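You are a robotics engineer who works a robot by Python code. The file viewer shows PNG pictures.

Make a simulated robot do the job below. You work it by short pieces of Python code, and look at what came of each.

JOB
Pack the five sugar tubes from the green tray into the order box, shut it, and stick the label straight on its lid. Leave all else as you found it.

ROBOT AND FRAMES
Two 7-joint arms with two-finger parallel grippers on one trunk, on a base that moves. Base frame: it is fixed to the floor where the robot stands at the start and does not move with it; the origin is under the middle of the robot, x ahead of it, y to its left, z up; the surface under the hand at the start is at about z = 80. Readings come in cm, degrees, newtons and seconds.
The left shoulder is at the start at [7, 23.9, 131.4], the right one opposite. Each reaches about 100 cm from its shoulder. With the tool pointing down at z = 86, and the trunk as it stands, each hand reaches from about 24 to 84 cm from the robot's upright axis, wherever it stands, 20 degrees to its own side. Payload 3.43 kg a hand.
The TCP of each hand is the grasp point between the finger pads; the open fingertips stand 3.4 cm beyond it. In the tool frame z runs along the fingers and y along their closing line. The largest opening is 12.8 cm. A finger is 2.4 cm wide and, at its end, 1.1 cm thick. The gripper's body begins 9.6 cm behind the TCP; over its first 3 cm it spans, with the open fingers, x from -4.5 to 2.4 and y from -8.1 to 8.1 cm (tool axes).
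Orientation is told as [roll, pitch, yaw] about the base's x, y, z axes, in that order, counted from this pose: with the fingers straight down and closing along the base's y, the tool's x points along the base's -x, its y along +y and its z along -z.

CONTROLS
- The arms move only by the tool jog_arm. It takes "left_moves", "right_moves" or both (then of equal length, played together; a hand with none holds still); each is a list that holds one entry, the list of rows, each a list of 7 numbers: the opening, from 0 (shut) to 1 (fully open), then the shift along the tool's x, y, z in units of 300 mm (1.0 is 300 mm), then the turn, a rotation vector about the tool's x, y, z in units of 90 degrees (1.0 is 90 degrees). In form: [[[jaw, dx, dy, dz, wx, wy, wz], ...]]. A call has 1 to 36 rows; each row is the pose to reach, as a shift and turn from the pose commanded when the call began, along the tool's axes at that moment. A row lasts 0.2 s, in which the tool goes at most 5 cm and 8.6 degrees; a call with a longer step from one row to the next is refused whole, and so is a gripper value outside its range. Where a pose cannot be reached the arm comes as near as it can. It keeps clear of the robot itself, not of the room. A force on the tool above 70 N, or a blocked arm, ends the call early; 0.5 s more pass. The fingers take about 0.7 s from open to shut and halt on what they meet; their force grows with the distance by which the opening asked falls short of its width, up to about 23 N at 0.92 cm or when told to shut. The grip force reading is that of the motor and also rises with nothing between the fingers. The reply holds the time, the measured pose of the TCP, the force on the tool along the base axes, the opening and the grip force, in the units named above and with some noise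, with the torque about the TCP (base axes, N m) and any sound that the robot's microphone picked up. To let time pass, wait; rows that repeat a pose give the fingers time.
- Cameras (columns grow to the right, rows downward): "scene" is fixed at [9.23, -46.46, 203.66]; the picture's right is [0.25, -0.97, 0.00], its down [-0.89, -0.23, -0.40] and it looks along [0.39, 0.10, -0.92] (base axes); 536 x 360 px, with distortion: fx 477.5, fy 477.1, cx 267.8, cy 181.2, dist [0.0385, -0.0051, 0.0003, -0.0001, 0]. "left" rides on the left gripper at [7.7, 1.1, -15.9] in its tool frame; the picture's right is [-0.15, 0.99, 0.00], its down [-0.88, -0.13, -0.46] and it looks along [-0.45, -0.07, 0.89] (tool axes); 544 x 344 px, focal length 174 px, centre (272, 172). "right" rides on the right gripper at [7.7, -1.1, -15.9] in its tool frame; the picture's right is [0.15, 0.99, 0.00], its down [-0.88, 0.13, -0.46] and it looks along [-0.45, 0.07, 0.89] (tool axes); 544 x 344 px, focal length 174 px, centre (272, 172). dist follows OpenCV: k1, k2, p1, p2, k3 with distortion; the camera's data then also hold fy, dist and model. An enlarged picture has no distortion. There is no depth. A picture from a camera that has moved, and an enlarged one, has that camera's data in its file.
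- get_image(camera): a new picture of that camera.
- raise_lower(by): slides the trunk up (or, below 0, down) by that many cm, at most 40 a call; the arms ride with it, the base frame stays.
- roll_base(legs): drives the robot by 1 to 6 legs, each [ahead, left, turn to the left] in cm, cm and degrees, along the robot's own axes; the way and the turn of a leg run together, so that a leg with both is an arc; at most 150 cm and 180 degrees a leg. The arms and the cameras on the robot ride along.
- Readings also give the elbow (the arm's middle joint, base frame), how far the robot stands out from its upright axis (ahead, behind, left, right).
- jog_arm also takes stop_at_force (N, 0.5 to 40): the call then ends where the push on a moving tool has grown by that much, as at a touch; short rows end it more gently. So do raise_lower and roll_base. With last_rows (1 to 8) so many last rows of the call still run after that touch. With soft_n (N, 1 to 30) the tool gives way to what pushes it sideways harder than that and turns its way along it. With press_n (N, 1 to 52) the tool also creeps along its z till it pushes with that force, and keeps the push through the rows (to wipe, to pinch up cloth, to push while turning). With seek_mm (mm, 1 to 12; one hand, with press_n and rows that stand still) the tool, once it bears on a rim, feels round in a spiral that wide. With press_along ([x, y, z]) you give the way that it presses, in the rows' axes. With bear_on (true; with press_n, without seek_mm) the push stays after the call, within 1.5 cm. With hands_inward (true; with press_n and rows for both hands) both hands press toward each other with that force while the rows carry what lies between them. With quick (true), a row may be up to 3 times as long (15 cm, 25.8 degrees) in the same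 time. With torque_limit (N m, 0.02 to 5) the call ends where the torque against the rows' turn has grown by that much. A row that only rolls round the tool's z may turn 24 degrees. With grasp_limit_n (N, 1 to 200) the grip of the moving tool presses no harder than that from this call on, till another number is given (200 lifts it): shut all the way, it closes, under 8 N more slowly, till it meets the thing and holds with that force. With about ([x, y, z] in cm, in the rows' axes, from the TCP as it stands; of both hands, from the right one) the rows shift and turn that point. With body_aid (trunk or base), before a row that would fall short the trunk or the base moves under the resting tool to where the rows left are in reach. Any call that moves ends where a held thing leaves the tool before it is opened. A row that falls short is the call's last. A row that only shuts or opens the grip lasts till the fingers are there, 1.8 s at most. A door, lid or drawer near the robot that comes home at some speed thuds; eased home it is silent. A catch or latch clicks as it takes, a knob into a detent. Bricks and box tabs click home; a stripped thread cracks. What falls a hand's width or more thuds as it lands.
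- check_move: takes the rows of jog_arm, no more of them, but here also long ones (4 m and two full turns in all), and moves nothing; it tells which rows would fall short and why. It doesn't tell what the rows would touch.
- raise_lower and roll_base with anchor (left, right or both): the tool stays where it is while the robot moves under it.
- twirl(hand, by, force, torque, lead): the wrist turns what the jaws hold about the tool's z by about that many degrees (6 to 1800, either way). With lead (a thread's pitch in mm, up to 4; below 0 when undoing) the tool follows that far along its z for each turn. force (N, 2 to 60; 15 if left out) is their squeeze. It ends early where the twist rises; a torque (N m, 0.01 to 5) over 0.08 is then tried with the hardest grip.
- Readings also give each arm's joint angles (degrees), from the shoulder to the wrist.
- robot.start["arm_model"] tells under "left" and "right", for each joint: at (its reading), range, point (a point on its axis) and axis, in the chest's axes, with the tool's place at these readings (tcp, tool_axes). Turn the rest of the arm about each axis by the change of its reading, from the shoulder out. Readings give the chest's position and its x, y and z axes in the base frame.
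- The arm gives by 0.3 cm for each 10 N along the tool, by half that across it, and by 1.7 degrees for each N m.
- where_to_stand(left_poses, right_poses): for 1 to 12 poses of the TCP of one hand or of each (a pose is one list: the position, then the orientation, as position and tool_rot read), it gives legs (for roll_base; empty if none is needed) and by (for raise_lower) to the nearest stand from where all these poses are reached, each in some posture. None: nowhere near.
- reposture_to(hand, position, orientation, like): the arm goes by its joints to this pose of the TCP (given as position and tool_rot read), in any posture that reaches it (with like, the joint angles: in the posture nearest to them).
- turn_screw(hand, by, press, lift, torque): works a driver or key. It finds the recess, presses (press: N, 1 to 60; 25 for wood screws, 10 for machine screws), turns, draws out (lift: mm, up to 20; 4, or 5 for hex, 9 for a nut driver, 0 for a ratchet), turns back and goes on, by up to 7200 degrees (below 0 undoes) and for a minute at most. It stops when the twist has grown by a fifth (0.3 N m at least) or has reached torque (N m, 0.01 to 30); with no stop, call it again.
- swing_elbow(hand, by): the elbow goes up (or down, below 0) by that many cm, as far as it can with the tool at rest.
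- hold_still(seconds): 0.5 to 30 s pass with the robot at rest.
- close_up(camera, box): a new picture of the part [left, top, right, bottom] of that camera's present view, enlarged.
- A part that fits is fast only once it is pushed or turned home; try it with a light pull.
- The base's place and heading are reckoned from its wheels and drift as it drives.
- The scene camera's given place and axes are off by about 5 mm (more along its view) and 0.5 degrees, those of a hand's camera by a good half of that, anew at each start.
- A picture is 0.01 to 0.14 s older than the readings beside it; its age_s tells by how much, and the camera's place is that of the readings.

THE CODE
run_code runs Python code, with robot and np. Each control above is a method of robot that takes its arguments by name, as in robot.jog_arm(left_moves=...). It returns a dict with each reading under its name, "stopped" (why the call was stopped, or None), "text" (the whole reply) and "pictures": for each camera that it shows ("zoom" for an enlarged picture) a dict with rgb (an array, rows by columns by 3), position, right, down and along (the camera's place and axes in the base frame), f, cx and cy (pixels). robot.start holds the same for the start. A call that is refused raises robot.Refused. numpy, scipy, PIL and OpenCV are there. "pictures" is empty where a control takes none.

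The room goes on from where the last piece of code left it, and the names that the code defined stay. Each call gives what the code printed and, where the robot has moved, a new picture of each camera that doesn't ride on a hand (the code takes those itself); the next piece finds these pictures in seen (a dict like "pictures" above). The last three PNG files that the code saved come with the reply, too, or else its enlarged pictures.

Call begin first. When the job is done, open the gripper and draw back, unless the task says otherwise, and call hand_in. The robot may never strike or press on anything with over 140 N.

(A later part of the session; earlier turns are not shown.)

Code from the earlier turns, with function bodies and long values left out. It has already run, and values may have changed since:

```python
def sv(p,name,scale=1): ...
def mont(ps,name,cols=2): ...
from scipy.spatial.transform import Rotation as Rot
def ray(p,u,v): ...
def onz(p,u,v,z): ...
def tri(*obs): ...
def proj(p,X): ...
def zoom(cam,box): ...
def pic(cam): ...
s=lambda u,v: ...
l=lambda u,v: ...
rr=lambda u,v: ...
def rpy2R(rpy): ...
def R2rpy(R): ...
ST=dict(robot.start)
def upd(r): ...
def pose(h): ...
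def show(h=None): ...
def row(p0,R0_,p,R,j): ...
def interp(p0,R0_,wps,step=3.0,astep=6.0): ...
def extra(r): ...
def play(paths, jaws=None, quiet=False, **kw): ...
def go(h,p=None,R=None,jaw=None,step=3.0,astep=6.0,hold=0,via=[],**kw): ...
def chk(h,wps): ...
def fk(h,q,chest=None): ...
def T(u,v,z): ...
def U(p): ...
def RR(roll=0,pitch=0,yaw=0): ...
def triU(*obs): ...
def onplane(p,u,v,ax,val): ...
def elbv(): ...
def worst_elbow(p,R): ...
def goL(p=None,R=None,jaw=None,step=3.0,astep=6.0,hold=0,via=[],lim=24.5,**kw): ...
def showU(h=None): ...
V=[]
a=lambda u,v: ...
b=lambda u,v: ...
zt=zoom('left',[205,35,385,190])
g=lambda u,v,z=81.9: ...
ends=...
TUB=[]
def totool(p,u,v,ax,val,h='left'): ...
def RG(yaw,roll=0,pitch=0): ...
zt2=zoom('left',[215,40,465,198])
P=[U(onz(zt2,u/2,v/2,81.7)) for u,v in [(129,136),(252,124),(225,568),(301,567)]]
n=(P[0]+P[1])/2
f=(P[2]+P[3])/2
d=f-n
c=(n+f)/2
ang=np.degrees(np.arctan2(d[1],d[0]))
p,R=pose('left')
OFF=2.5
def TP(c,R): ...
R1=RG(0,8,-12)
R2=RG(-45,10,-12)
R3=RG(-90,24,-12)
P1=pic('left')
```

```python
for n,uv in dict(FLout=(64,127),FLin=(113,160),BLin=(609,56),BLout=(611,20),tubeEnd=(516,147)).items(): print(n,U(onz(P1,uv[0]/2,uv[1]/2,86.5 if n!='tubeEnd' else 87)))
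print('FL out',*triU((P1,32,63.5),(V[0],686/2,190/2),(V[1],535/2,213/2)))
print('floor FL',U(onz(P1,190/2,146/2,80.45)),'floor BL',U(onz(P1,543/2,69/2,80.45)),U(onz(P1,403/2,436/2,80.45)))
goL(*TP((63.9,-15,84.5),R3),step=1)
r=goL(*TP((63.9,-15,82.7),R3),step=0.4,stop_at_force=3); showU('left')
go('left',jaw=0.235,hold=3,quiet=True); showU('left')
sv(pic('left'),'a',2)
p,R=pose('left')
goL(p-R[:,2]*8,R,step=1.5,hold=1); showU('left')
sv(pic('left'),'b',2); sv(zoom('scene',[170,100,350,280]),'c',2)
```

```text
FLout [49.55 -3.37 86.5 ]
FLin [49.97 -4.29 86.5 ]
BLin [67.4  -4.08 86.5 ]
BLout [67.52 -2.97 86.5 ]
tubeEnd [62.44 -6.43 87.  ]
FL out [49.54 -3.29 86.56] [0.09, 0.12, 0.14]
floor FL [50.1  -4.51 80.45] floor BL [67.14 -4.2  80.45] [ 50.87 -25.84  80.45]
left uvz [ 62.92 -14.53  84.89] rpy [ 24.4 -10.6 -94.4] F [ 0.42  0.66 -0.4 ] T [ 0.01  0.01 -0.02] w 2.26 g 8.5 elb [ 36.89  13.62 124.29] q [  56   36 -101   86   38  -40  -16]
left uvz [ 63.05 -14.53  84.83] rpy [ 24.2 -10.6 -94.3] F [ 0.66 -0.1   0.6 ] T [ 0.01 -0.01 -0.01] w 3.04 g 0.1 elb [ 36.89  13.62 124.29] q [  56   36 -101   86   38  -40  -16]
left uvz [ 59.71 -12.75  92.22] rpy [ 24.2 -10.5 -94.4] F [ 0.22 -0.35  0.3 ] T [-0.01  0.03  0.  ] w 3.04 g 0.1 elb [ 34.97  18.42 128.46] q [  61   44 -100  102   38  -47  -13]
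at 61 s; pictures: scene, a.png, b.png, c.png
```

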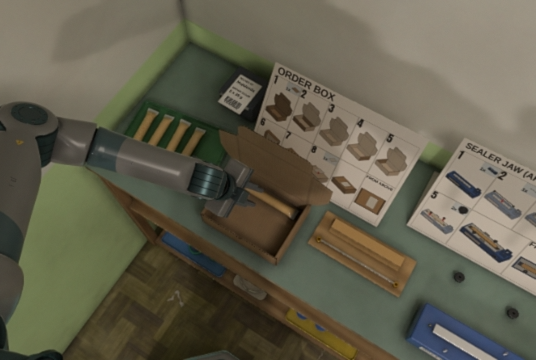

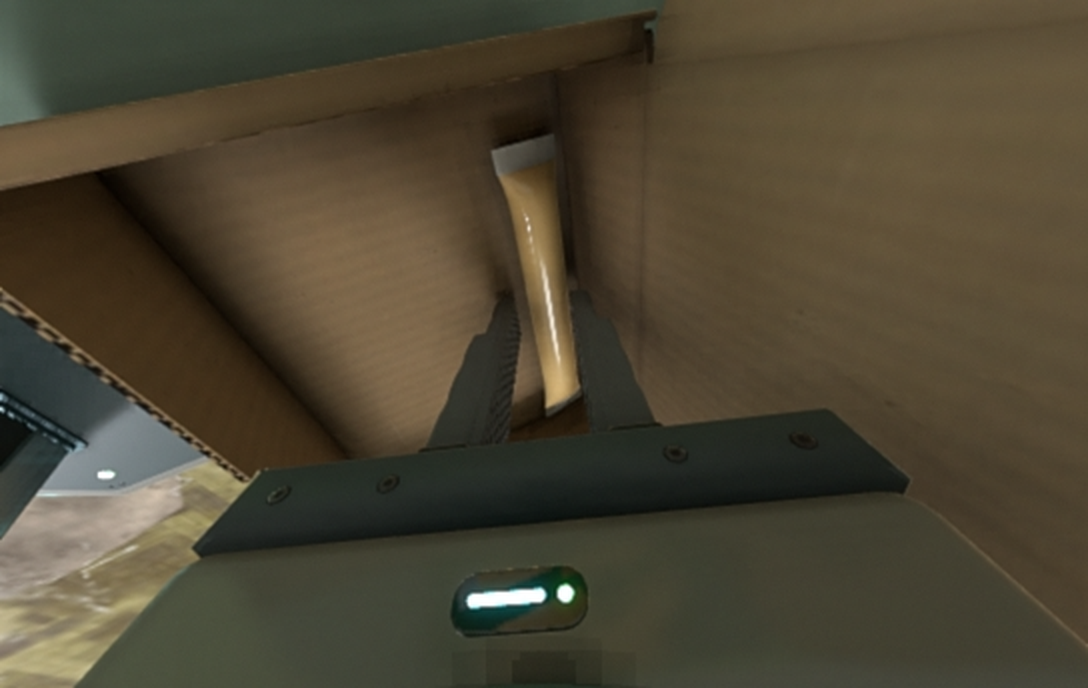

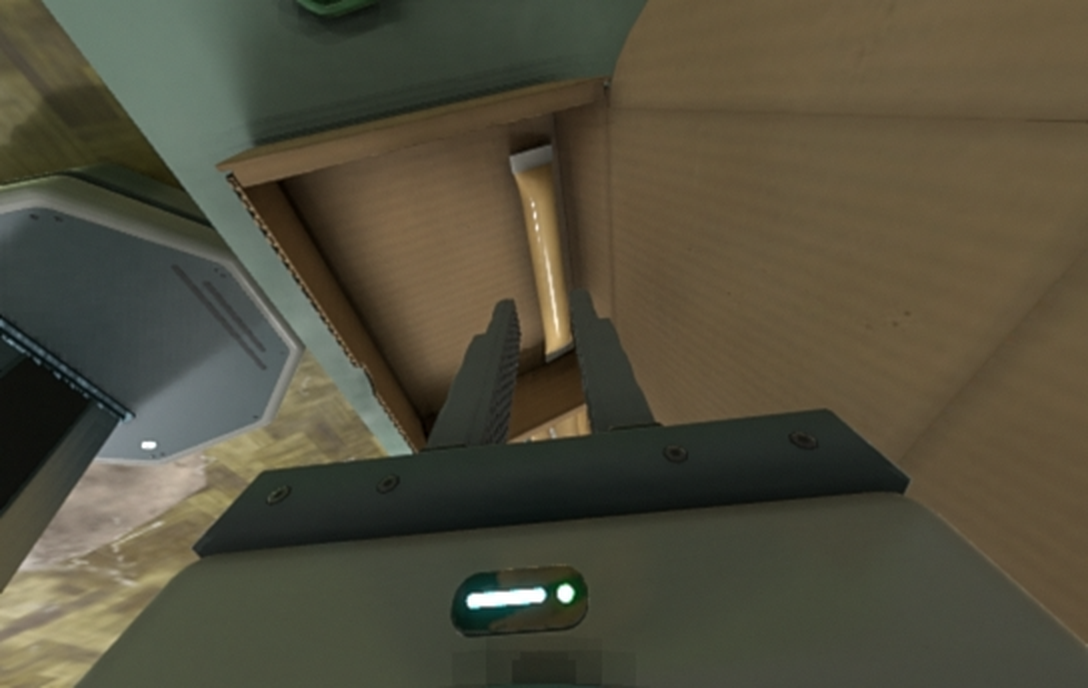

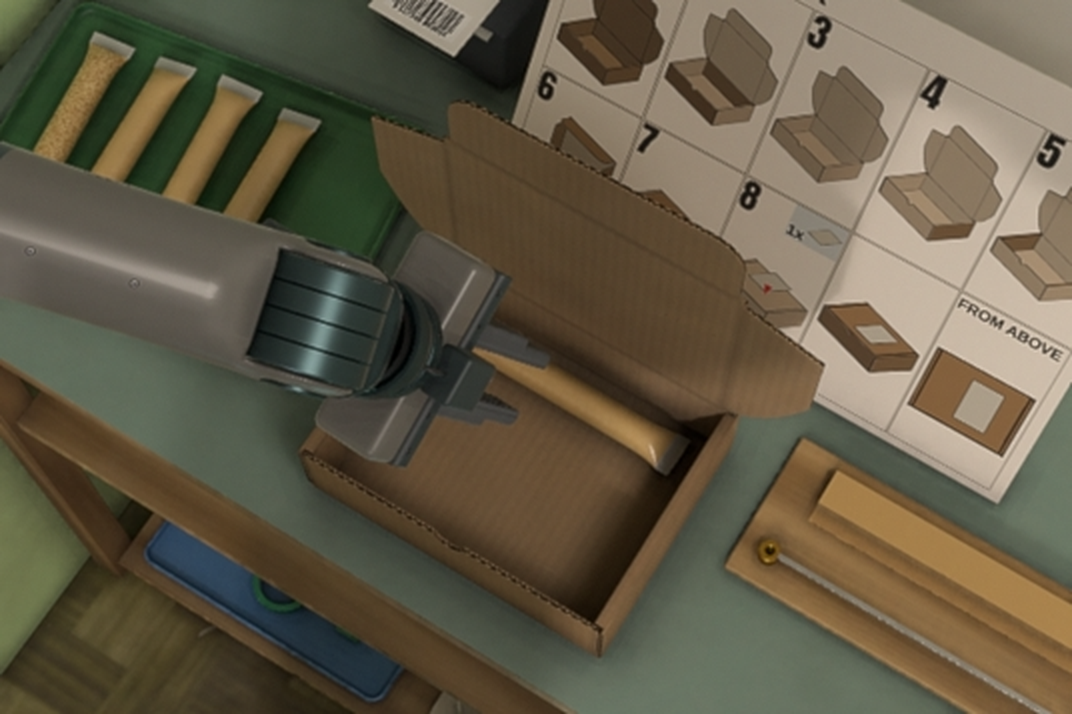

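```python
def pick(i,roll=0,pitch=-10,jaw=0.31):
    c,ang=TUB[i]; c=np.array([c[0],c[1],81.6]); R=RG(ang,roll,pitch)
    goL(*TP((56,-6,90.5),RG(0,8,pitch)),via=[TP((55,-12,90.5),RG(-45,10,pitch))],jaw=jaw,step=3,astep=7.5)
    goL(*TP((c[0]-3,c[1],87),R),via=[TP((58,3,89),R)],step=3)
    goL(*TP(c+[0,0,2.5],R),step=1.5,hold=1)
    r=goL(*TP(c+[0,0,-1],R),step=0.3,stop_at_force=3); showU('left')
    p,Rm=pose('left'); low=min((p+Rm@[s_*1.2,t_*2.9,3.4])[2] for s_ in(-1,1) for t_ in (-1,1)); print('lowest corner',low)
    assert low<80.75
    go('left',p+[0,0,0.05],R,quiet=True)
    go('left',jaw=0.0,hold=1,grasp_limit_n=10,quiet=True)
    p,_=pose('left'); r=goL(p+T(0,0,3),R,step=0.8,hold=1); showU('left')
    assert ST['left_gripper_width']>2
    sv(pic('left'),'a',1)
    return R
def place(u,roll,z,pitch=-10,R=None,push=0):
    R3=RG(-90,roll,pitch)
    goL(*TP((58,4,89),RG(5,5,pitch)),step=2)
    goL(*TP((56,-5,90.5),RG(0,8,pitch)),step=2.5)
    goL(*TP((57,-15.1,90.5),R3),via=[TP((55,-12,90.5),RG(-45,10,pitch))],step=2.5)
    assert ST['left_gripper_width']>2
    goL(*TP((u-push,-15.1,z+2),R3),via=[TP((u-push,-15.1,88),R3)],step=1.5,hold=1)
    r=goL(*TP((u-push,-15.1,z),R3),step=0.4,stop_at_force=3); showU('left')
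    if push: r=goL(*TP((u,-15.1,z),R3),step=0.4,stop_at_force=3); showU('left')
    go('left',jaw=0.225,hold=3,quiet=True)
    p,R=pose('left')
    goL(p-R[:,2]*8,R,step=1.5,hold=1); showU('left')
    sv(pic('left'),'b',2); sv(zoom('scene',[170,100,350,280]),'c',1)
pick(1); place(61.3,15,82.35)
```

```text
left uvz [63.41 12.24 83.94] rpy [ 0.2 -9.9  7. ] F [ 0.12 -0.38 -0.4 ] T [ 0.    0.02 -0.02] w 3.93 g 0.0 elb [ 30.59  19.41 123.94] q [ 46  46 -75  66  62 -54  32]
STOPPED stopped in row 12 (left hand): the force on the tool changed by as much as was asked; the commanded pose now lies on the row's line, as far along as the tool got
lowest corner 80.37436162379298
left uvz [63.44 12.32 87.01] rpy [  0.1 -10.3   7.1] F [-0.16 -0.16  0.1 ] T [0.01 0.   0.01] w 2.26 g 8.8 elb [ 30.01  21.13 125.34] q [ 48  48 -74  72  62 -57  34]
left uvz [ 60.72 -14.56  84.72] rpy [ 15.1  -9.8 -92.7] F [ 0.73  0.66 -0.2 ] T [ 0.01  0.   -0.01] w 2.26 g 8.6 elb [ 37.66  13.09 124.6 ] q [  57   35 -100   85   52  -45  -25]
left uvz [ 58.59 -13.2   92.41] rpy [ 15.   -9.7 -92.5] F [ 0.82  0.06 -0.2 ] T [ 0.01  0.01 -0.01] w 2.89 g 0.0 elb [ 36.48  17.77 129.45] q [ 62  42 -99 100  52 -52 -21]
at 87 s; pictures: scene, a.png, b.png, c.png
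```

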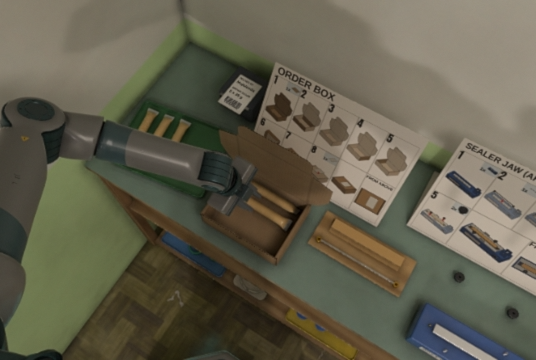

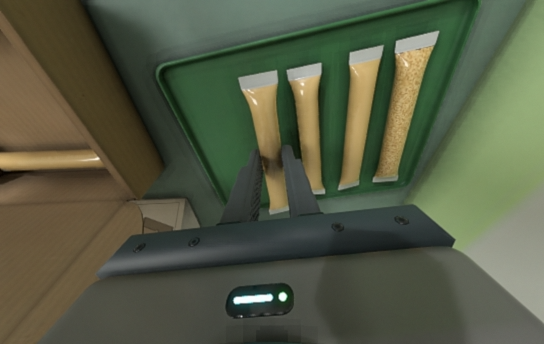

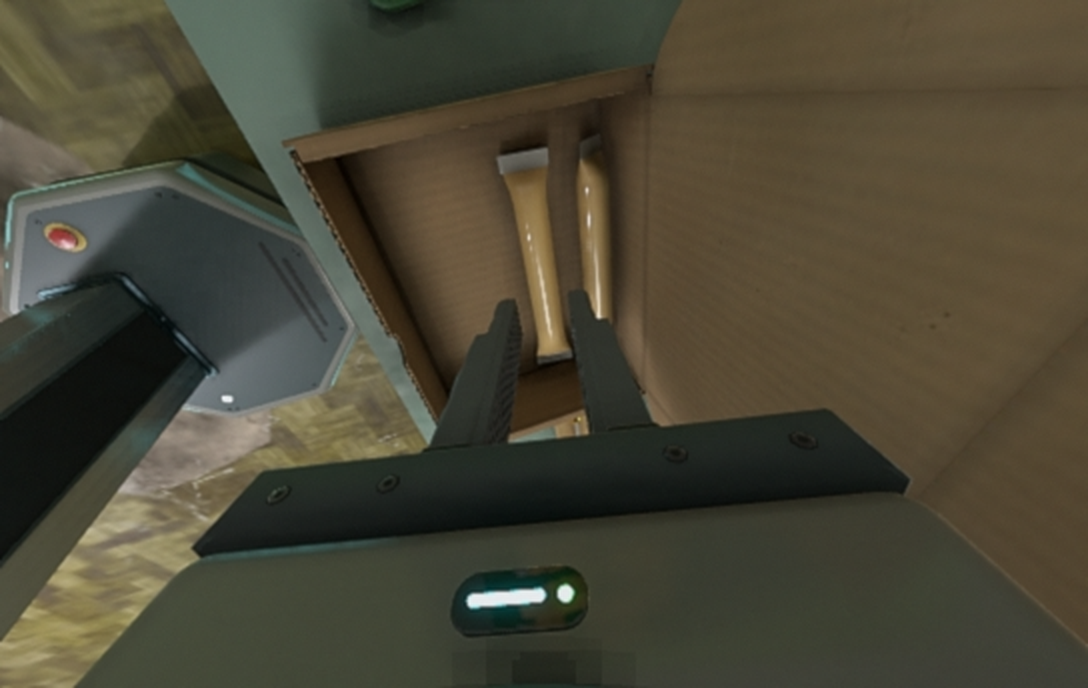

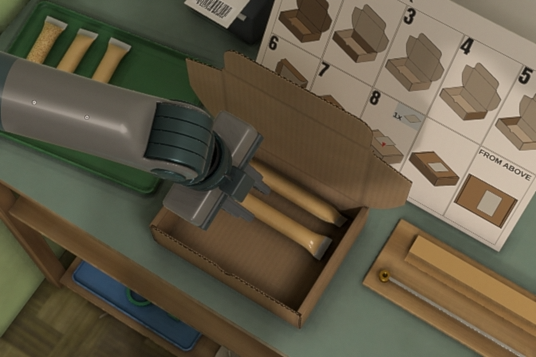

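```python
pick(2); place(59.7,8,82.0,push=2.0)
```

```text
left uvz [62.94 17.24 83.95] rpy [ 0.  -9.8 10. ] F [ 0.22 -0.35 -0.3 ] T [ 0.03 -0.03 -0.01] w 3.97 g 0.0 elb [ 30.11  20.5  124.31] q [ 45  47 -72  61  66 -53  26]
STOPPED stopped in row 11 (left hand): the force on the tool changed by as much as was asked; the commanded pose now lies on the row's line, as far along as the tool got
lowest corner 80.3953617461569
left uvz [63.02 17.36 86.97] rpy [  0.  -10.3  10. ] F [ 0.44  0.25 -1.1 ] T [ 0.02 -0.    0.03] w 2.25 g 8.8 elb [ 28.69  22.05 125.68] q [ 46  50 -71  67  65 -56  29]
left uvz [ 57.35 -14.53  84.47] rpy [  8.   -9.9 -91.4] F [-0.22  0.67 -0.5 ] T [ 0.   -0.01  0.02] w 2.25 g 8.4 elb [ 36.71  13.3  124.49] q [ 56  36 -97  87  58 -50 -29]
left uvz [ 59.36 -14.8   84.43] rpy [  8.2 -10.2 -91.4] F [ 0.7   1.07 -0.6 ] T [ 0.03 -0.01  0.  ] w 2.25 g 8.3 elb [ 37.6   12.22 124.42] q [ 56  34 -97  83  61 -50 -33]
left uvz [ 58.28 -13.31  92.37] rpy [  8.1 -10.1 -91.3] F [0.38 0.44 0.9 ] T [-0.02 -0.01  0.02] w 2.85 g 0.1 elb [ 36.81  16.53 128.91] q [ 62  40 -96  95  62 -56 -29]
at 115 s; pictures: scene, a.png, b.png, c.png
```

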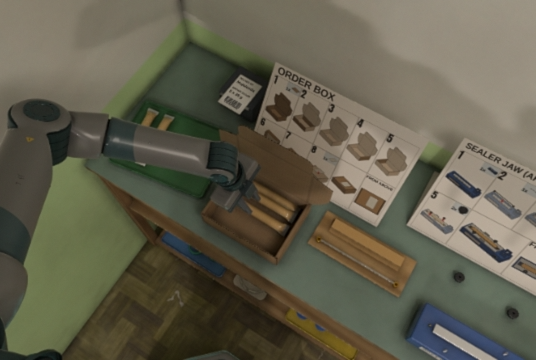

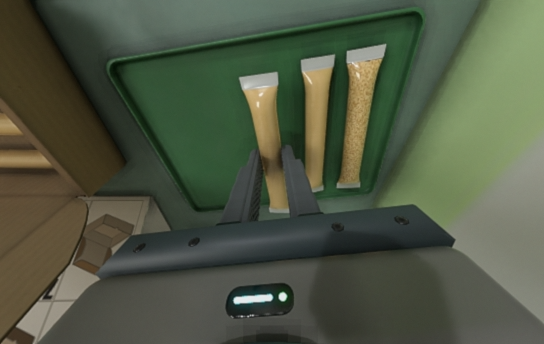

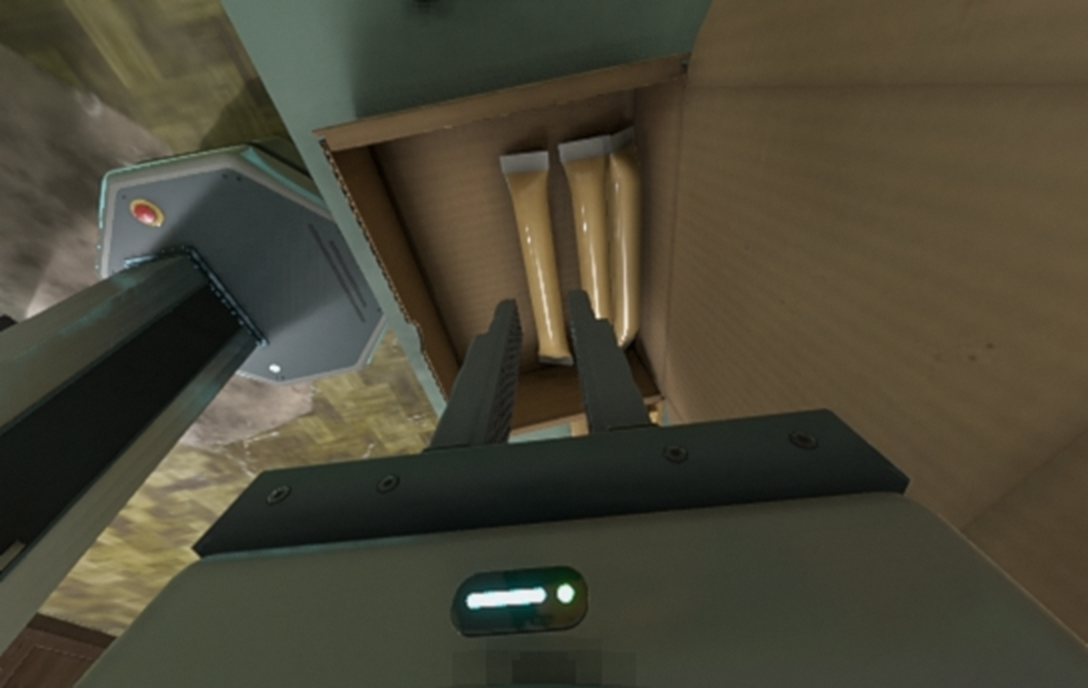

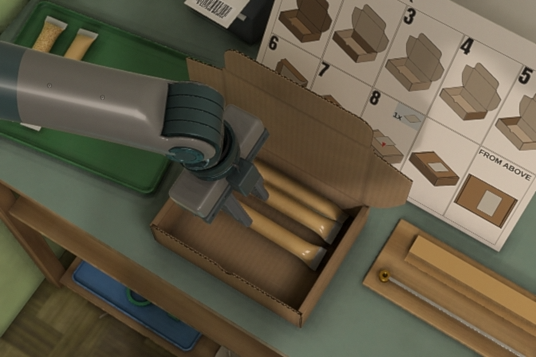

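```python
pick(3,jaw=0.28); place(57.4,4,81.9,push=1.6)
```

```text
ELBOW GUARD 25.040523962533644
Traceback (most recent call last):
  File "code26", line 2, in <module>
    pick(3,jaw=0.28); place(57.4,4,81.9,push=1.6)
    ~~~~^^^^^^^^^^^^
  File "code24", line 5, in pick
    goL(*TP((c[0]-3,c[1],87),R),via=[TP((58,3,89),R)],step=3)
    ~~~^^^^^^^^^^^^^^^^^^^^^^^^^^^^^^^^^^^^^^^^^^^^^^^^^^^^^^
  File "code12", line 24, in goL
    print('ELBOW GUARD',elbv()); r['stopped']='elbow'; raise RuntimeError('elbow guard')
                                                       ^^^^^^^^^^^^^^^^^^^^^^^^^^^^^^^^^
RuntimeError: elbow guard
at 124 s; pictures: scene
```

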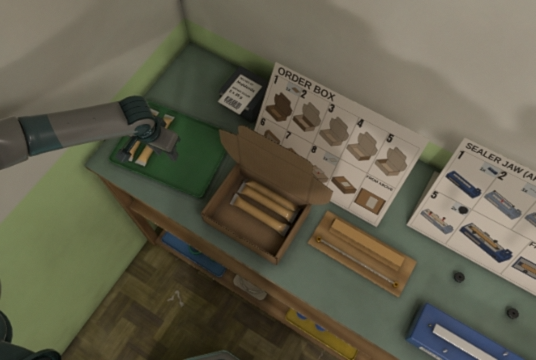

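```python
showU('left')
def pick2(i,roll=0,pitch=-8,jaw=0.28,start=True):
    c,ang=TUB[i]; c=np.array([c[0],c[1],81.6]); R=RG(ang,roll,pitch)
    if start:
        goL(*TP((56,-6,90),RG(0,8,pitch)),via=[TP((55,-12,90),RG(-45,10,pitch))],jaw=jaw,step=3,astep=7.5)
        goL(*TP((63,12,85.5),R),via=[TP((58,3,89),R)],step=3,lim=25.5)
    print([round(worst_elbow(*TP(c+[0,0,dz],R)),1) for dz in (0,3,5)])
    goL(*TP(c+[0,0,3.0],R),step=2,hold=1,lim=25.8); showU('left')
    r=goL(*TP(c+[0,0,-1],R),step=0.3,stop_at_force=3,lim=25.8); showU('left')
    p,Rm=pose('left'); low=min((p+Rm@[s_*1.2,t_*2.9,3.4])[2] for s_ in(-1,1) for t_ in (-1,1)); print('lowest corner',low)
    assert low<80.75
    go('left',p+[0,0,0.05],R,quiet=True)
    go('left',jaw=0.0,hold=1,grasp_limit_n=10,quiet=True)
    p,_=pose('left'); r=goL(p+T(0,-0.5,2.5),R,step=0.8,hold=1,lim=25.8); showU('left')
    assert ST['left_gripper_width']>2
    sv(pic('left'),'a',1)
    goL(*TP((62,12,85.5),R),step=2,lim=25.8)
pick2(3,start=False); place(57.4,4,81.9,pitch=-8,push=1.6)
```

```text
left uvz [58.48 14.06 90.13] rpy [-0.2 -9.5  8.6] F [ 0.04  0.54 -0.2 ] T [-0.05 -0.01 -0.02] w 3.56 g 0.2 elb [ 25.71  25.04 127.59] q [ 45  56 -72  84  61 -60  39]
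[np.float64(22.2), np.float64(23.8), np.float64(24.7)]
left uvz [62.32 22.66 87.2 ] rpy [-0.2 -8.1  8.4] F [ 0.38  0.12 -0.6 ] T [-0.03  0.01 -0.01] w 3.56 g 0.0 elb [ 28.75  22.54 126.53] q [ 47  51 -71  59  73 -55  16]
left uvz [62.1  22.56 83.94] rpy [ 0.2 -8.   8.3] F [ 0.22 -0.03  0.  ] T [-0.01  0.01  0.  ] w 3.56 g 0.1 elb [ 29.55  20.88 124.56] q [ 45  48 -71  53  72 -53  14]
STOPPED stopped in row 14 (left hand): the force on the tool changed by as much as was asked; the commanded pose now lies on the row's line, as far along as the tool got
lowest corner 80.39607698365997
left uvz [62.25 21.99 86.43] rpy [-0.1 -8.1  8.4] F [ 0.66 -0.42 -0.3 ] T [0.   0.02 0.01] w 2.26 g 8.4 elb [ 28.76  22.41 125.83] q [ 46  50 -70  59  72 -56  17]
left uvz [ 55.62 -14.65  84.45] rpy [  4.2  -8.1 -91. ] F [-0.13 -0.25 -0.6 ] T [ 0.04  0.01 -0.01] w 2.26 g 8.7 elb [ 36.93  12.79 124.27] q [ 55  35 -96  87  60 -55 -30]
left uvz [ 57.25 -14.82  84.3 ] rpy [  4.2  -8.1 -90.6] F [ 1.26 -0.33 -0.2 ] T [-0.04  0.02 -0.01] w 2.26 g 8.7 elb [ 37.32  12.46 124.1 ] q [ 56  34 -96  84  62 -54 -32]
left uvz [ 56.69 -13.72  92.23] rpy [  4.   -7.9 -90.5] F [ 0.12 -0.38  0.4 ] T [ 0.01  0.03 -0.02] w 2.88 g 0.0 elb [ 37.2   15.46 128.58] q [ 61  39 -95  95  64 -61 -29]
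at 149 s; pictures: scene, a.png, b.png, c.png
```

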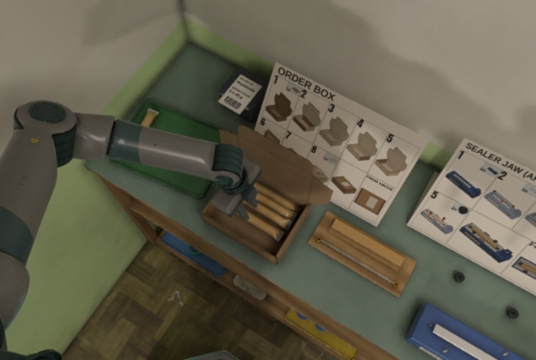

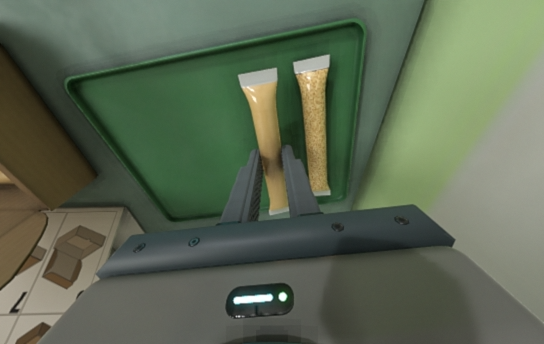

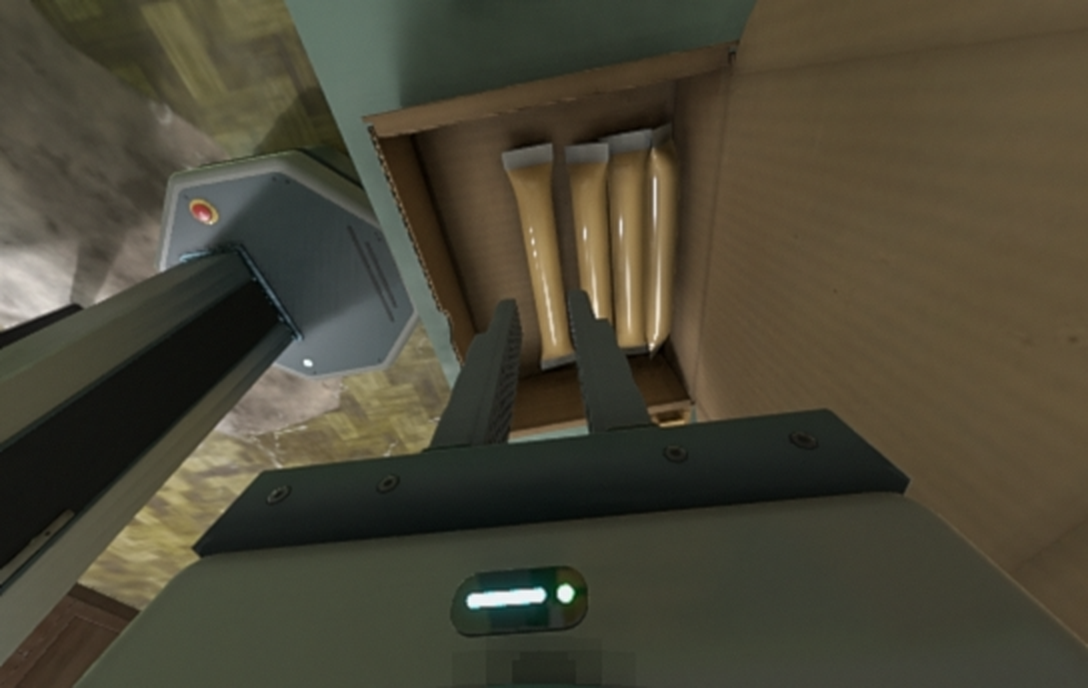

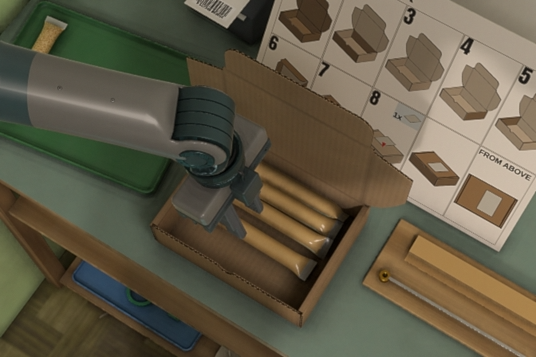

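```python
pick2(4,roll=2.5,pitch=-5,jaw=0.28)
```

```text
[np.float64(21.4), np.float64(23.2), np.float64(24.3)]
left uvz [61.26 27.4  87.17] rpy [ 2.8 -5.2 11.8] F [-0.5   0.26  0.5 ] T [-0.05  0.02  0.01] w 3.55 g 0.0 elb [ 29.3   22.25 126.86] q [ 48  50 -69  51  73 -59  13]
left uvz [61.46 27.09 83.9 ] rpy [ 2.7 -5.1 11.8] F [-0.54 -0.28  0.1 ] T [-0.01 -0.    0.01] w 3.55 g 0.1 elb [ 30.69  19.84 124.6 ] q [ 46  46 -68  44  73 -56   9]
STOPPED stopped in row 13 (left hand): the force on the tool changed by as much as was asked; the commanded pose now lies on the row's line, as far along as the tool got
lowest corner 80.27447882166837
left uvz [61.44 26.69 86.47] rpy [ 2.5 -4.8 11.9] F [0.44 0.25 0.1 ] T [ 0.03 -0.01 -0.01] w 2.27 g 8.8 elb [ 29.69  21.61 126.11] q [ 47  49 -68  51  72 -59  13]
at 166 s; pictures: scene, a.png
```

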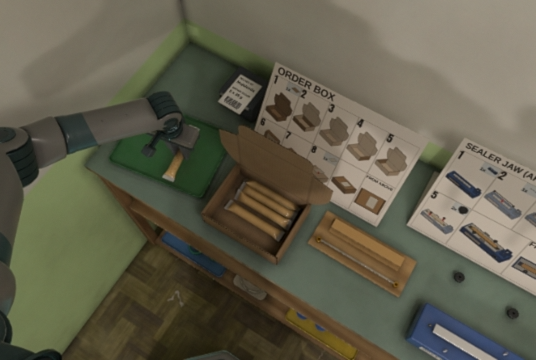

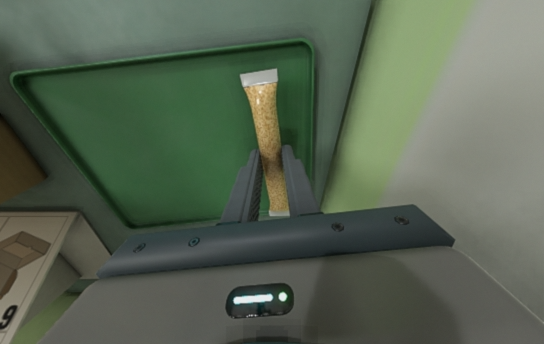

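```python
place(55.1,0,81.8,pitch=-5,push=1.1)
```

```text
left uvz [ 54.05 -14.95  84.42] rpy [  0.   -4.9 -89.9] F [-0.03  0.41 -0.5 ] T [0.   0.   0.02] w 2.27 g 8.4 elb [ 36.68  12.26 123.32] q [ 54  33 -94  87  62 -61 -30]
left uvz [ 55.12 -14.84  84.28] rpy [ -0.   -4.9 -90.2] F [ 0.13 -0.06 -0.7 ] T [-0.02 -0.01  0.04] w 2.27 g 8.5 elb [ 37.43  11.93 123.33] q [ 54  33 -94  85  63 -61 -32]
left uvz [ 55.27 -14.2   92.31] rpy [ -0.1  -5.  -90.4] F [-0.51 -0.06  0.1 ] T [ 0.01  0.   -0.03] w 2.87 g 0.0 elb [ 37.58  14.88 127.83] q [ 60  37 -93  95  66 -68 -29]
at 181 s; pictures: scene, b.png, c.png
```

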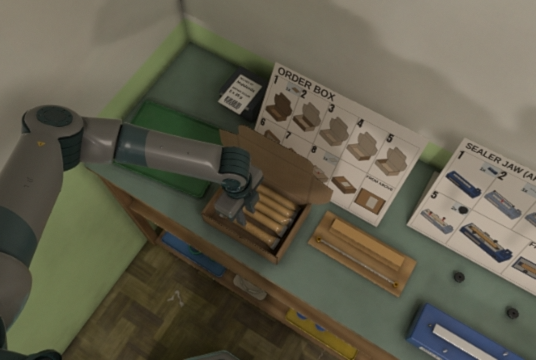

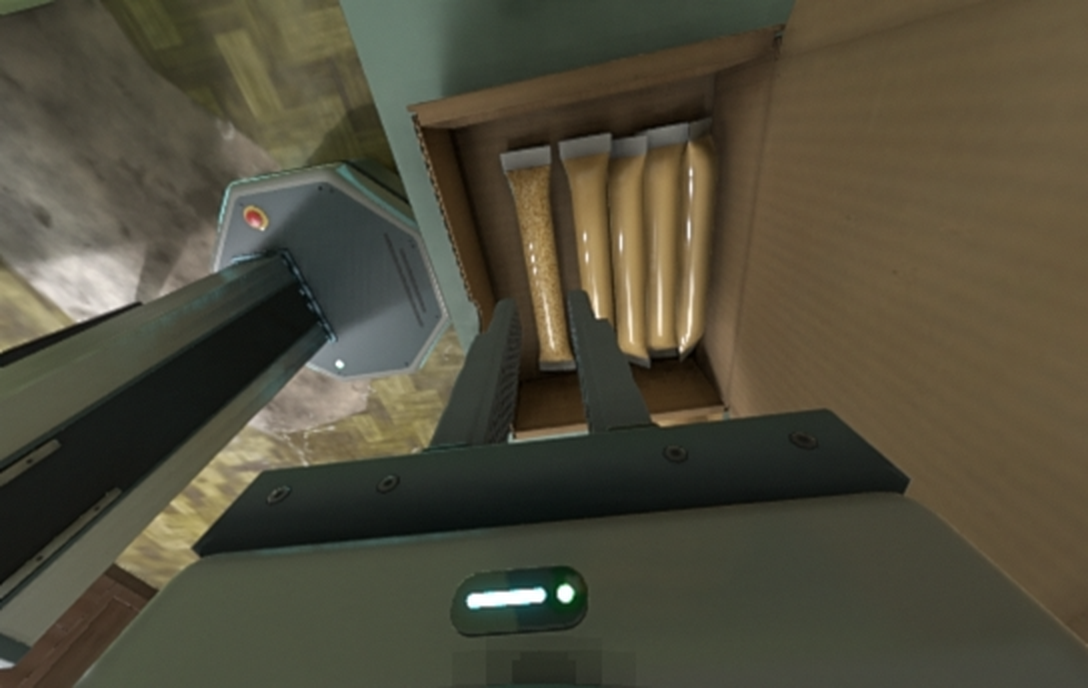

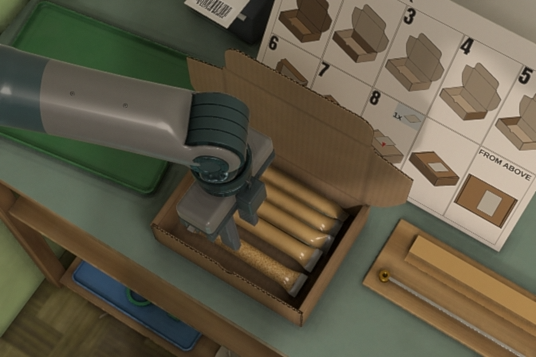

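```python
goL(T(54,-15,100),RR(0,-5,-80),step=3)
goL(T(51,-10,110),RR(0,-35,0),via=[(T(51,-15,105),RR(0,-15,-40))],jaw=1.0,hold=2); showU('left')
A1=pic('left'); A1z=zoom('left',[130,40,400,211])
go('right',T(52,-45,112),RR(0,-30,35),hold=2,quiet=True); showU('right')
B1=pic('right')
sv(A1,'a',2); sv(A1z,'b',2); sv(B1,'c',2)
```

```text
left uvz [ 51.1  -10.13 110.04] rpy [ -0.  -35.    0.4] F [-0.82 -0.06  0.6 ] T [ 0.01 -0.01 -0.04] w 12.75 g 0.0 elb [ 29.12  22.72 127.4 ] q [ 49  51 -74 138  26 -90  79]
right uvz [ 52.13 -45.07 112.18] rpy [  0.2 -30.   35. ] F [0.  0.  0.2] T [ 0.02  0.01 -0.03] w 12.82 g 0.0 elb [ 31.62 -81.74 120.92] q [  41   39  -54  132 -137   90 -143]
at 189 s; pictures: scene, a.png, b.png, c.png
```

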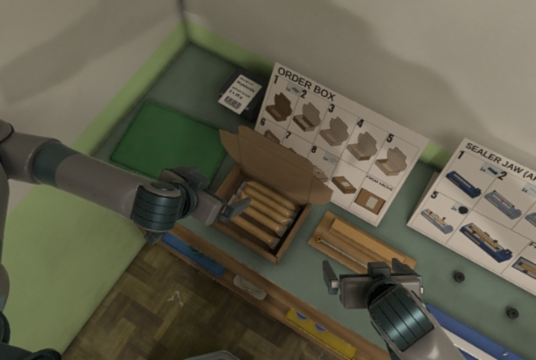

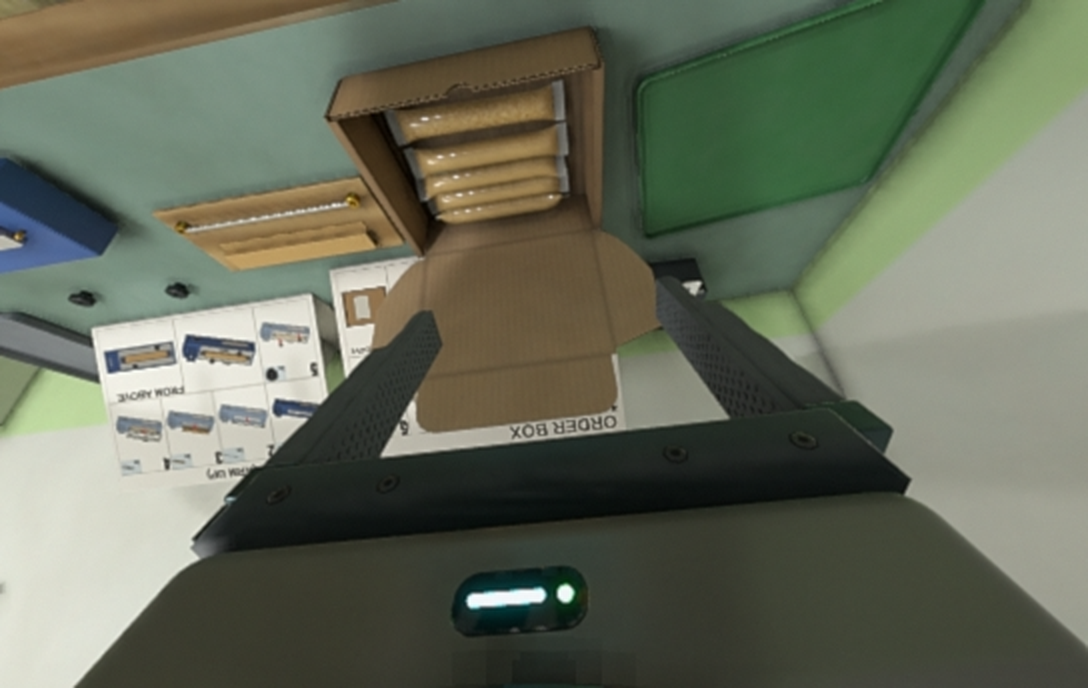

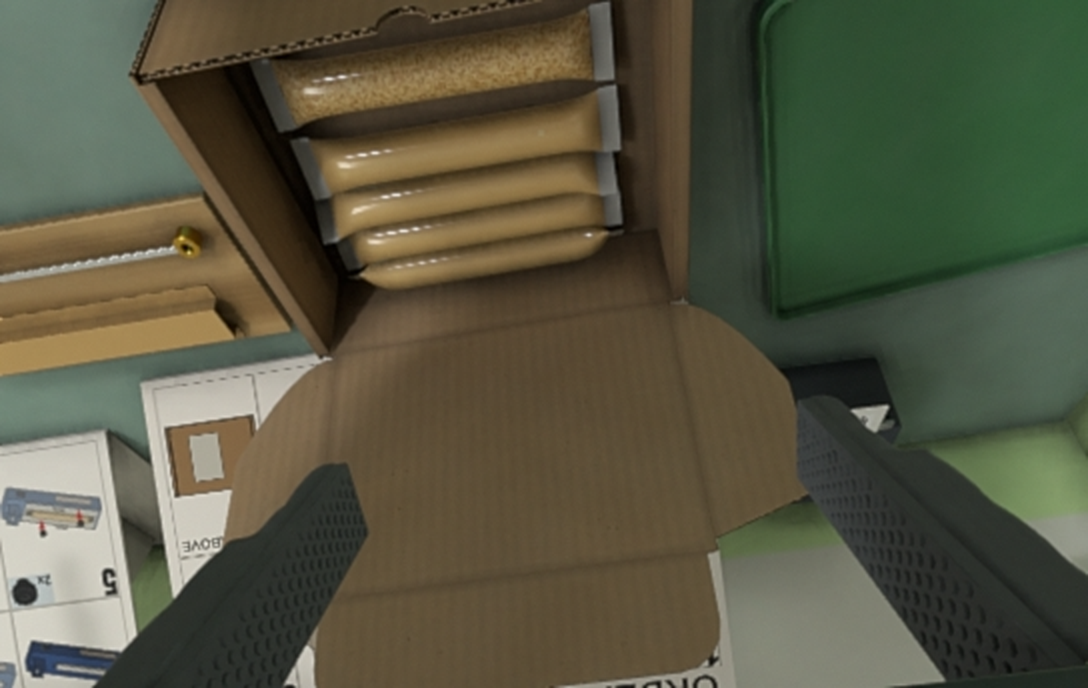

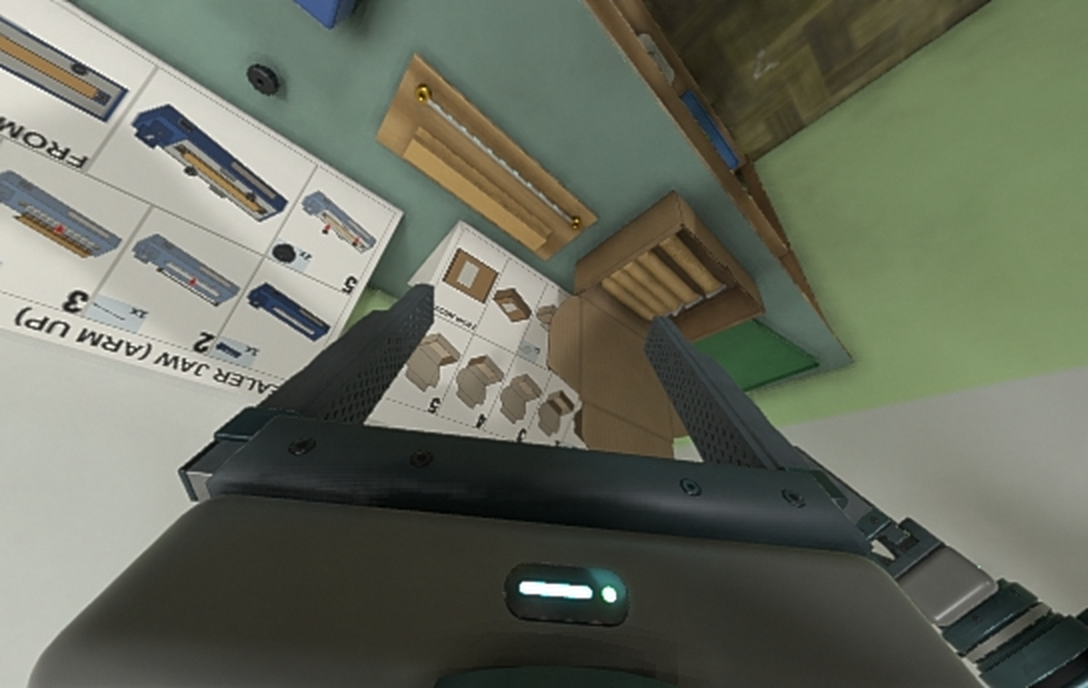

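```python
goL(T(60,-10,120),RR(0,-50,0),hold=2); showU('left')
A2=pic('left'); A2z=zoom('left',[160,10,410,168])
go('right',T(60,-38,121),RR(0,-45,35),hold=2,quiet=True); showU('right')
B2=pic('right'); B2z=zoom('right',[200,20,450,178])
sv(A2z,'a',2); sv(B2z,'b',2)
S2z=zoom('scene',[170,120,380,270]); sv(S2z,'c',2)
```

```text
left uvz [ 60.05 -10.16 119.98] rpy [ -0.5 -50.    0.2] F [ 0.22 -0.67  0.1 ] T [0.02 0.01 0.  ] w 12.75 g 0.0 elb [ 32.4   22.12 130.46] q [ 58  50 -70 135  22 -88  76]
right uvz [ 60.01 -37.86 121.02] rpy [ -0.3 -44.9  35.3] F [-0.19 -0.38  0.2 ] T [ 0.02 -0.02  0.01] w 12.82 g 0.0 elb [ 37.3  -75.91 121.93] q [  48   30  -52  127 -143   86 -143]
at 193 s; pictures: scene, a.png, b.png, c.png
```

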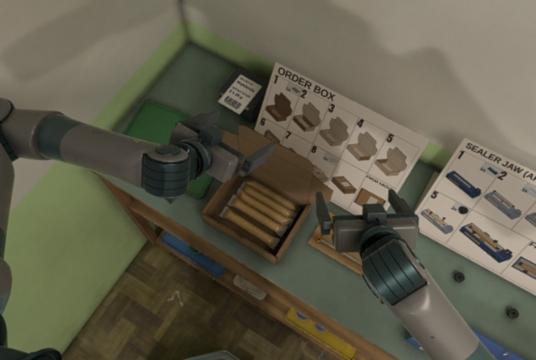

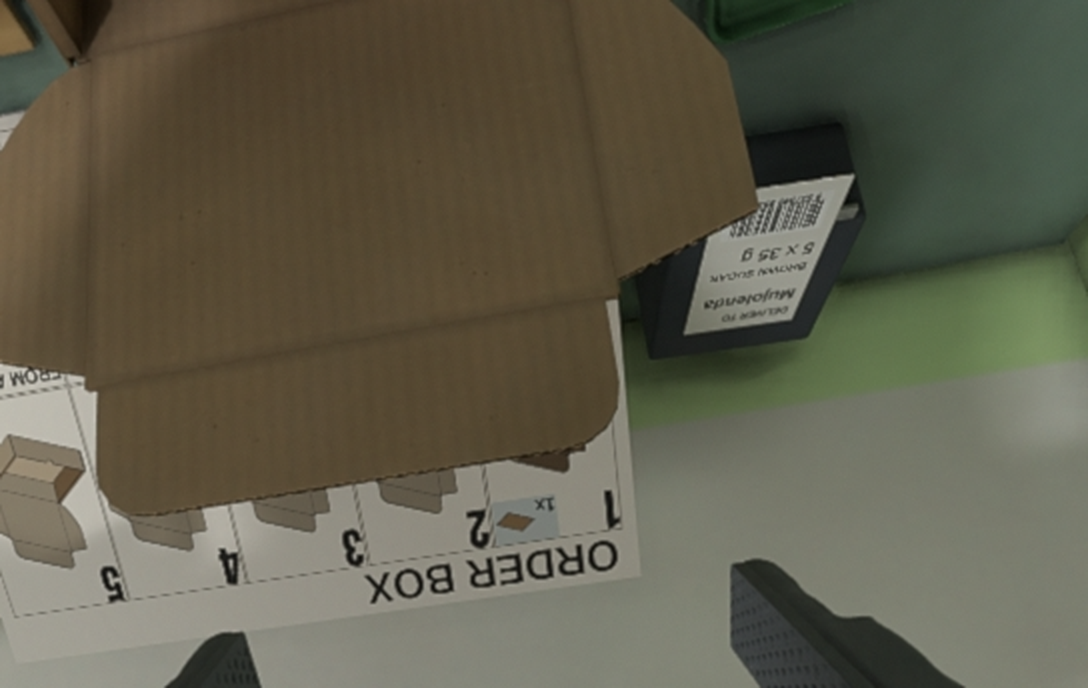

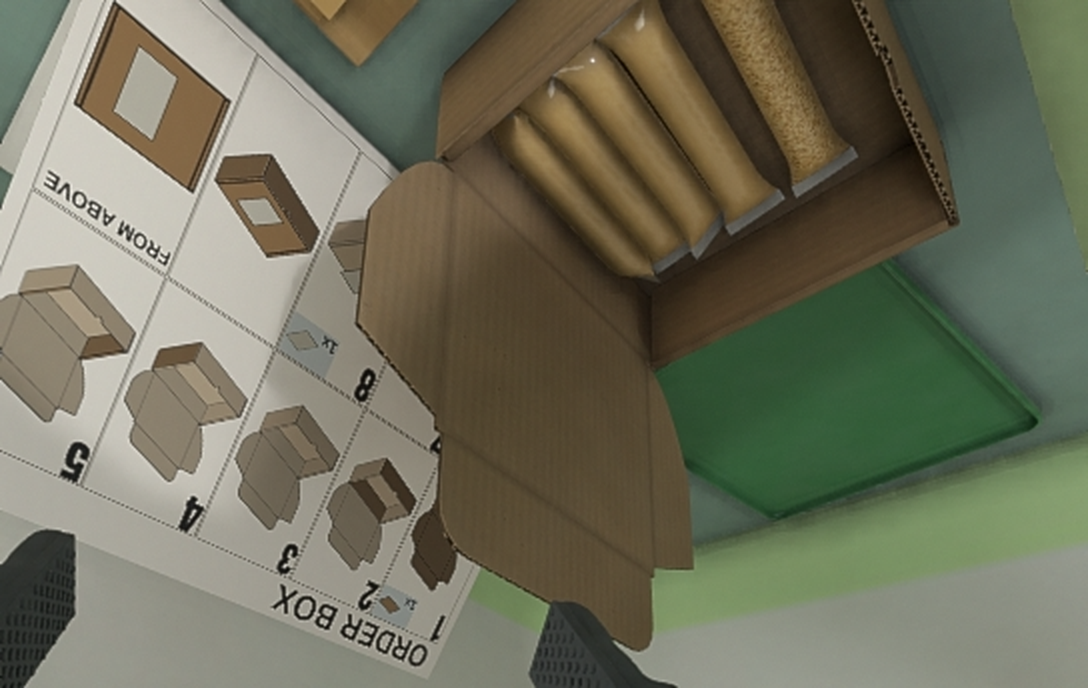

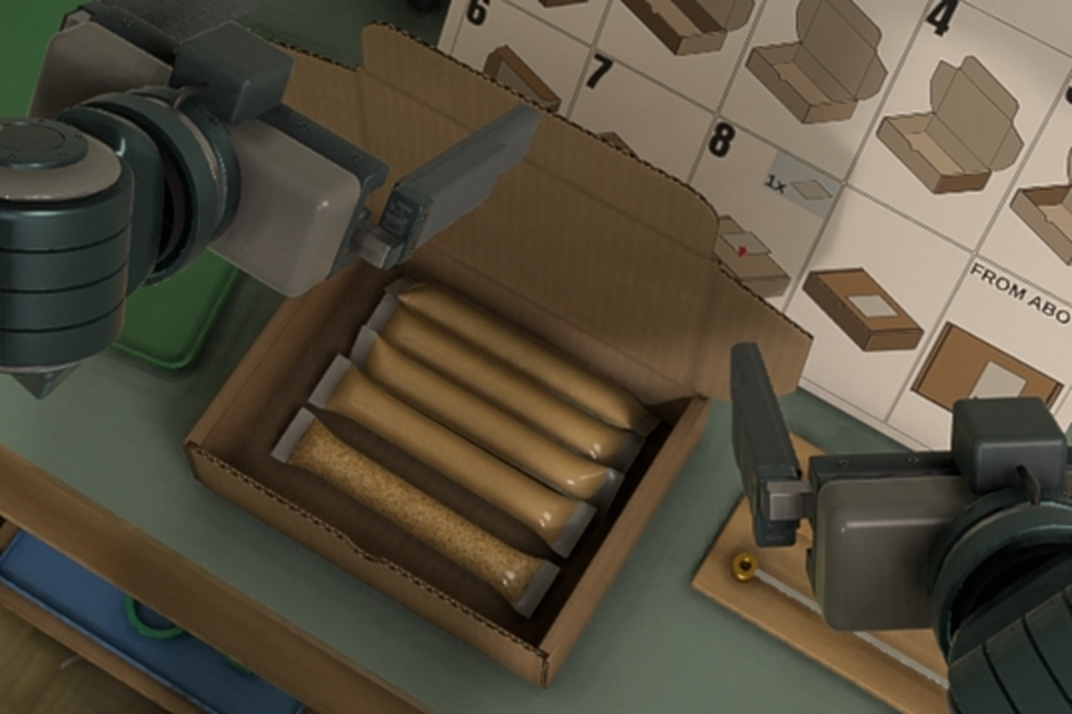

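```python
a1=lambda u,v:(A1z,u/2,v/2); a2=lambda u,v:(A2z,u/2,v/2); b2=lambda u,v:(B2z,u/2,v/2)
print('lid top left',*triU(a1(717,551),a2(619,298),b2(654,576)), *triU(a1(717,551),a2(619,298)))
print('lid top right',*triU(a2(86,390),b2(436,431)))
print('L flap root',*triU(a1(718,538),a2(619,279),b2(655,569)))
print('L flap tip',*triU(a2(758,208),b2(693,569)))
print('L flap knee',*triU(a1(788,378),a2(727,63)))
print('hinge R',*triU(a1(330,358),a2(86,63),b2(448,164)))
print('FL top',*triU((A1,603/2,65/2),b2(959,223)))
print('FR top',*triU((A1,326/2,119/2),(B1,697/2,222/2)))
for n,o in dict(Rtip=b2(357,322),Rknee=b2(370,210),Rroot=b2(435,418),tuckR=a2(130,513),tuckL=a2(570,448),tuckmid=a2(350,484),creaseLlow=a1(672,305),creaseRlow=a1(331,358),creaseLhi=a2(612,280),creaseRhi=a2(92,380),tuckRroot=a2(97,392),tuckLroot=a2(606,300),l1=a1(740,328),l2=a1(700,308)).items(): print(n,onplane(*o,0,67.6))
print('FR',onplane(*a1(130,77),2,86.6),'BR',onplane(*a1(320,356),2,86.6),'BRin',onplane(*a1(331,351),2,86.6),'BL',onplane(*a1(688,298),2,86.6),'BLin',onplane(*a1(670,299),2,86.6), 'notch',onplane(*a1(378,30),2,86.6),onplane(*a1(428,20),2,86.6))
print('FL',onplane(A1,603/2,65/2,2,86.6),onplane(*b2(959,223),2,86.6))
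```

```text
lid top left [ 67.83  -4.09 103.68] [0.03, 0.18, 0.16] [ 67.14  -4.2  104.02] [0.03, 0.03]
lid top right [ 68.07 -25.23 103.9 ] [0.35, 0.35]
L flap root [ 67.75  -3.95 103.03] [0.05, 0.27, 0.27]
L flap tip [ 67.67   1.51 100.96] [0.22, 0.22]
L flap knee [67.57  1.64 93.73] [0.04, 0.04]
hinge R [ 68.18 -25.61  86.77] [0.12, 0.23, 0.32]
FL top [50.46 -3.15 86.51] [0.19, 0.19]
FR top [ 49.8  -26.05  87.78] [0.26, 0.26]
Rtip [ 67.6  -31.44 102.34]
Rknee [ 67.6  -31.42  95.92]
Rroot [ 67.6  -26.09 104.26]
tuckR [ 67.6  -23.3  109.44]
tuckL [ 67.6   -6.75 109.5 ]
tuckmid [ 67.6  -14.86 109.61]
creaseLlow [67.6  -3.83 86.96]
creaseRlow [ 67.6  -25.36  87.23]
creaseLhi [ 67.6   -4.28 102.81]
creaseRhi [ 67.6  -24.86 103.44]
tuckRroot [ 67.6  -24.65 104.02]
tuckLroot [ 67.6   -4.63 103.63]
l1 [67.6  -0.19 89.56]
l2 [67.6  -2.21 87.54]
FR [ 50.56 -26.82  86.6 ] BR [ 67.93 -26.28  86.6 ] BRin [ 67.64 -25.43  86.6 ] BL [67.58 -2.79 86.6 ] BLin [67.45 -3.9  86.6 ] notch [ 50.42 -16.05  86.6 ] [ 50.38 -13.94  86.6 ]
FL [50.23 -3.24 86.6 ] [50.62 -3.09 86.6 ]
at 193 s; pictures: none, as the robot has not moved
```

```python
from scipy.optimize import least_squares
obs=[((548,655),(50.45,-26.6,86.6)),((183,442),(50.25,-3.15,86.6)),((709,399),(67.8,-26.3,86.6)),((813,337),(67.7,-30.9,101.2)),((357,70),(67.7,-4.0,103.1))]
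def corr(p,x):
    q=dict(p); M=Rot.from_rotvec(x[:3]).as_matrix()
    for k in('right','down','along'): q[k]=M@np.array(p[k])
    q['position']=np.array(p['position'])+x[3:6]; return q
def res(x):
    q=corr(S2z,x); return np.concatenate([proj(q,T(*X))-np.array(uv)/2 for uv,X in obs]+[x[3:6]*1.0])
XS=least_squares(res,np.zeros(6)).x; print(XS,np.degrees(XS[:3]),res(XS))
def szoom(box=[170,120,380,270]): return corr(zoom('scene',box),XS)
go('right',T(55,-45,118),RR(0,-35,35),quiet=True)
goL(T(66,-2,117),RR(0,0,-90),via=[(T(62,-6,119),RR(0,-20,-40))],jaw=0.25); showU('left')
goL(T(67.6,-0.3,108),RR(0,0,-90),hold=2,step=2); showU('left')
sv(pic('left'),'a',2); sv(szoom([170,80,350,240]),'b',2); sv(zoom('right',[230,60,480,218]),'c',2)
```

```text
[ 0.   -0.01 -0.01 -0.64  0.62  1.23] [ 0.01 -0.48 -0.33] [ 0.6   1.92  1.41 -0.2  -0.89 -0.53 -0.63  0.43 -0.49 -1.63 -0.64  0.62  1.23]
ELBOW GUARD 25.176364902969635
Traceback (most recent call last):
  File "code33", line 13, in <module>
    goL(T(66,-2,117),RR(0,0,-90),via=[(T(62,-6,119),RR(0,-20,-40))],jaw=0.25); showU('left')
    ~~~^^^^^^^^^^^^^^^^^^^^^^^^^^^^^^^^^^^^^^^^^^^^^^^^^^^^^^^^^^^^^^^^^^^^^^
  File "code12", line 24, in goL
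    print('ELBOW GUARD',elbv()); r['stopped']='elbow'; raise RuntimeError('elbow guard')
                                                       ^^^^^^^^^^^^^^^^^^^^^^^^^^^^^^^^^
RuntimeError: elbow guard
at 199 s; pictures: scene
```

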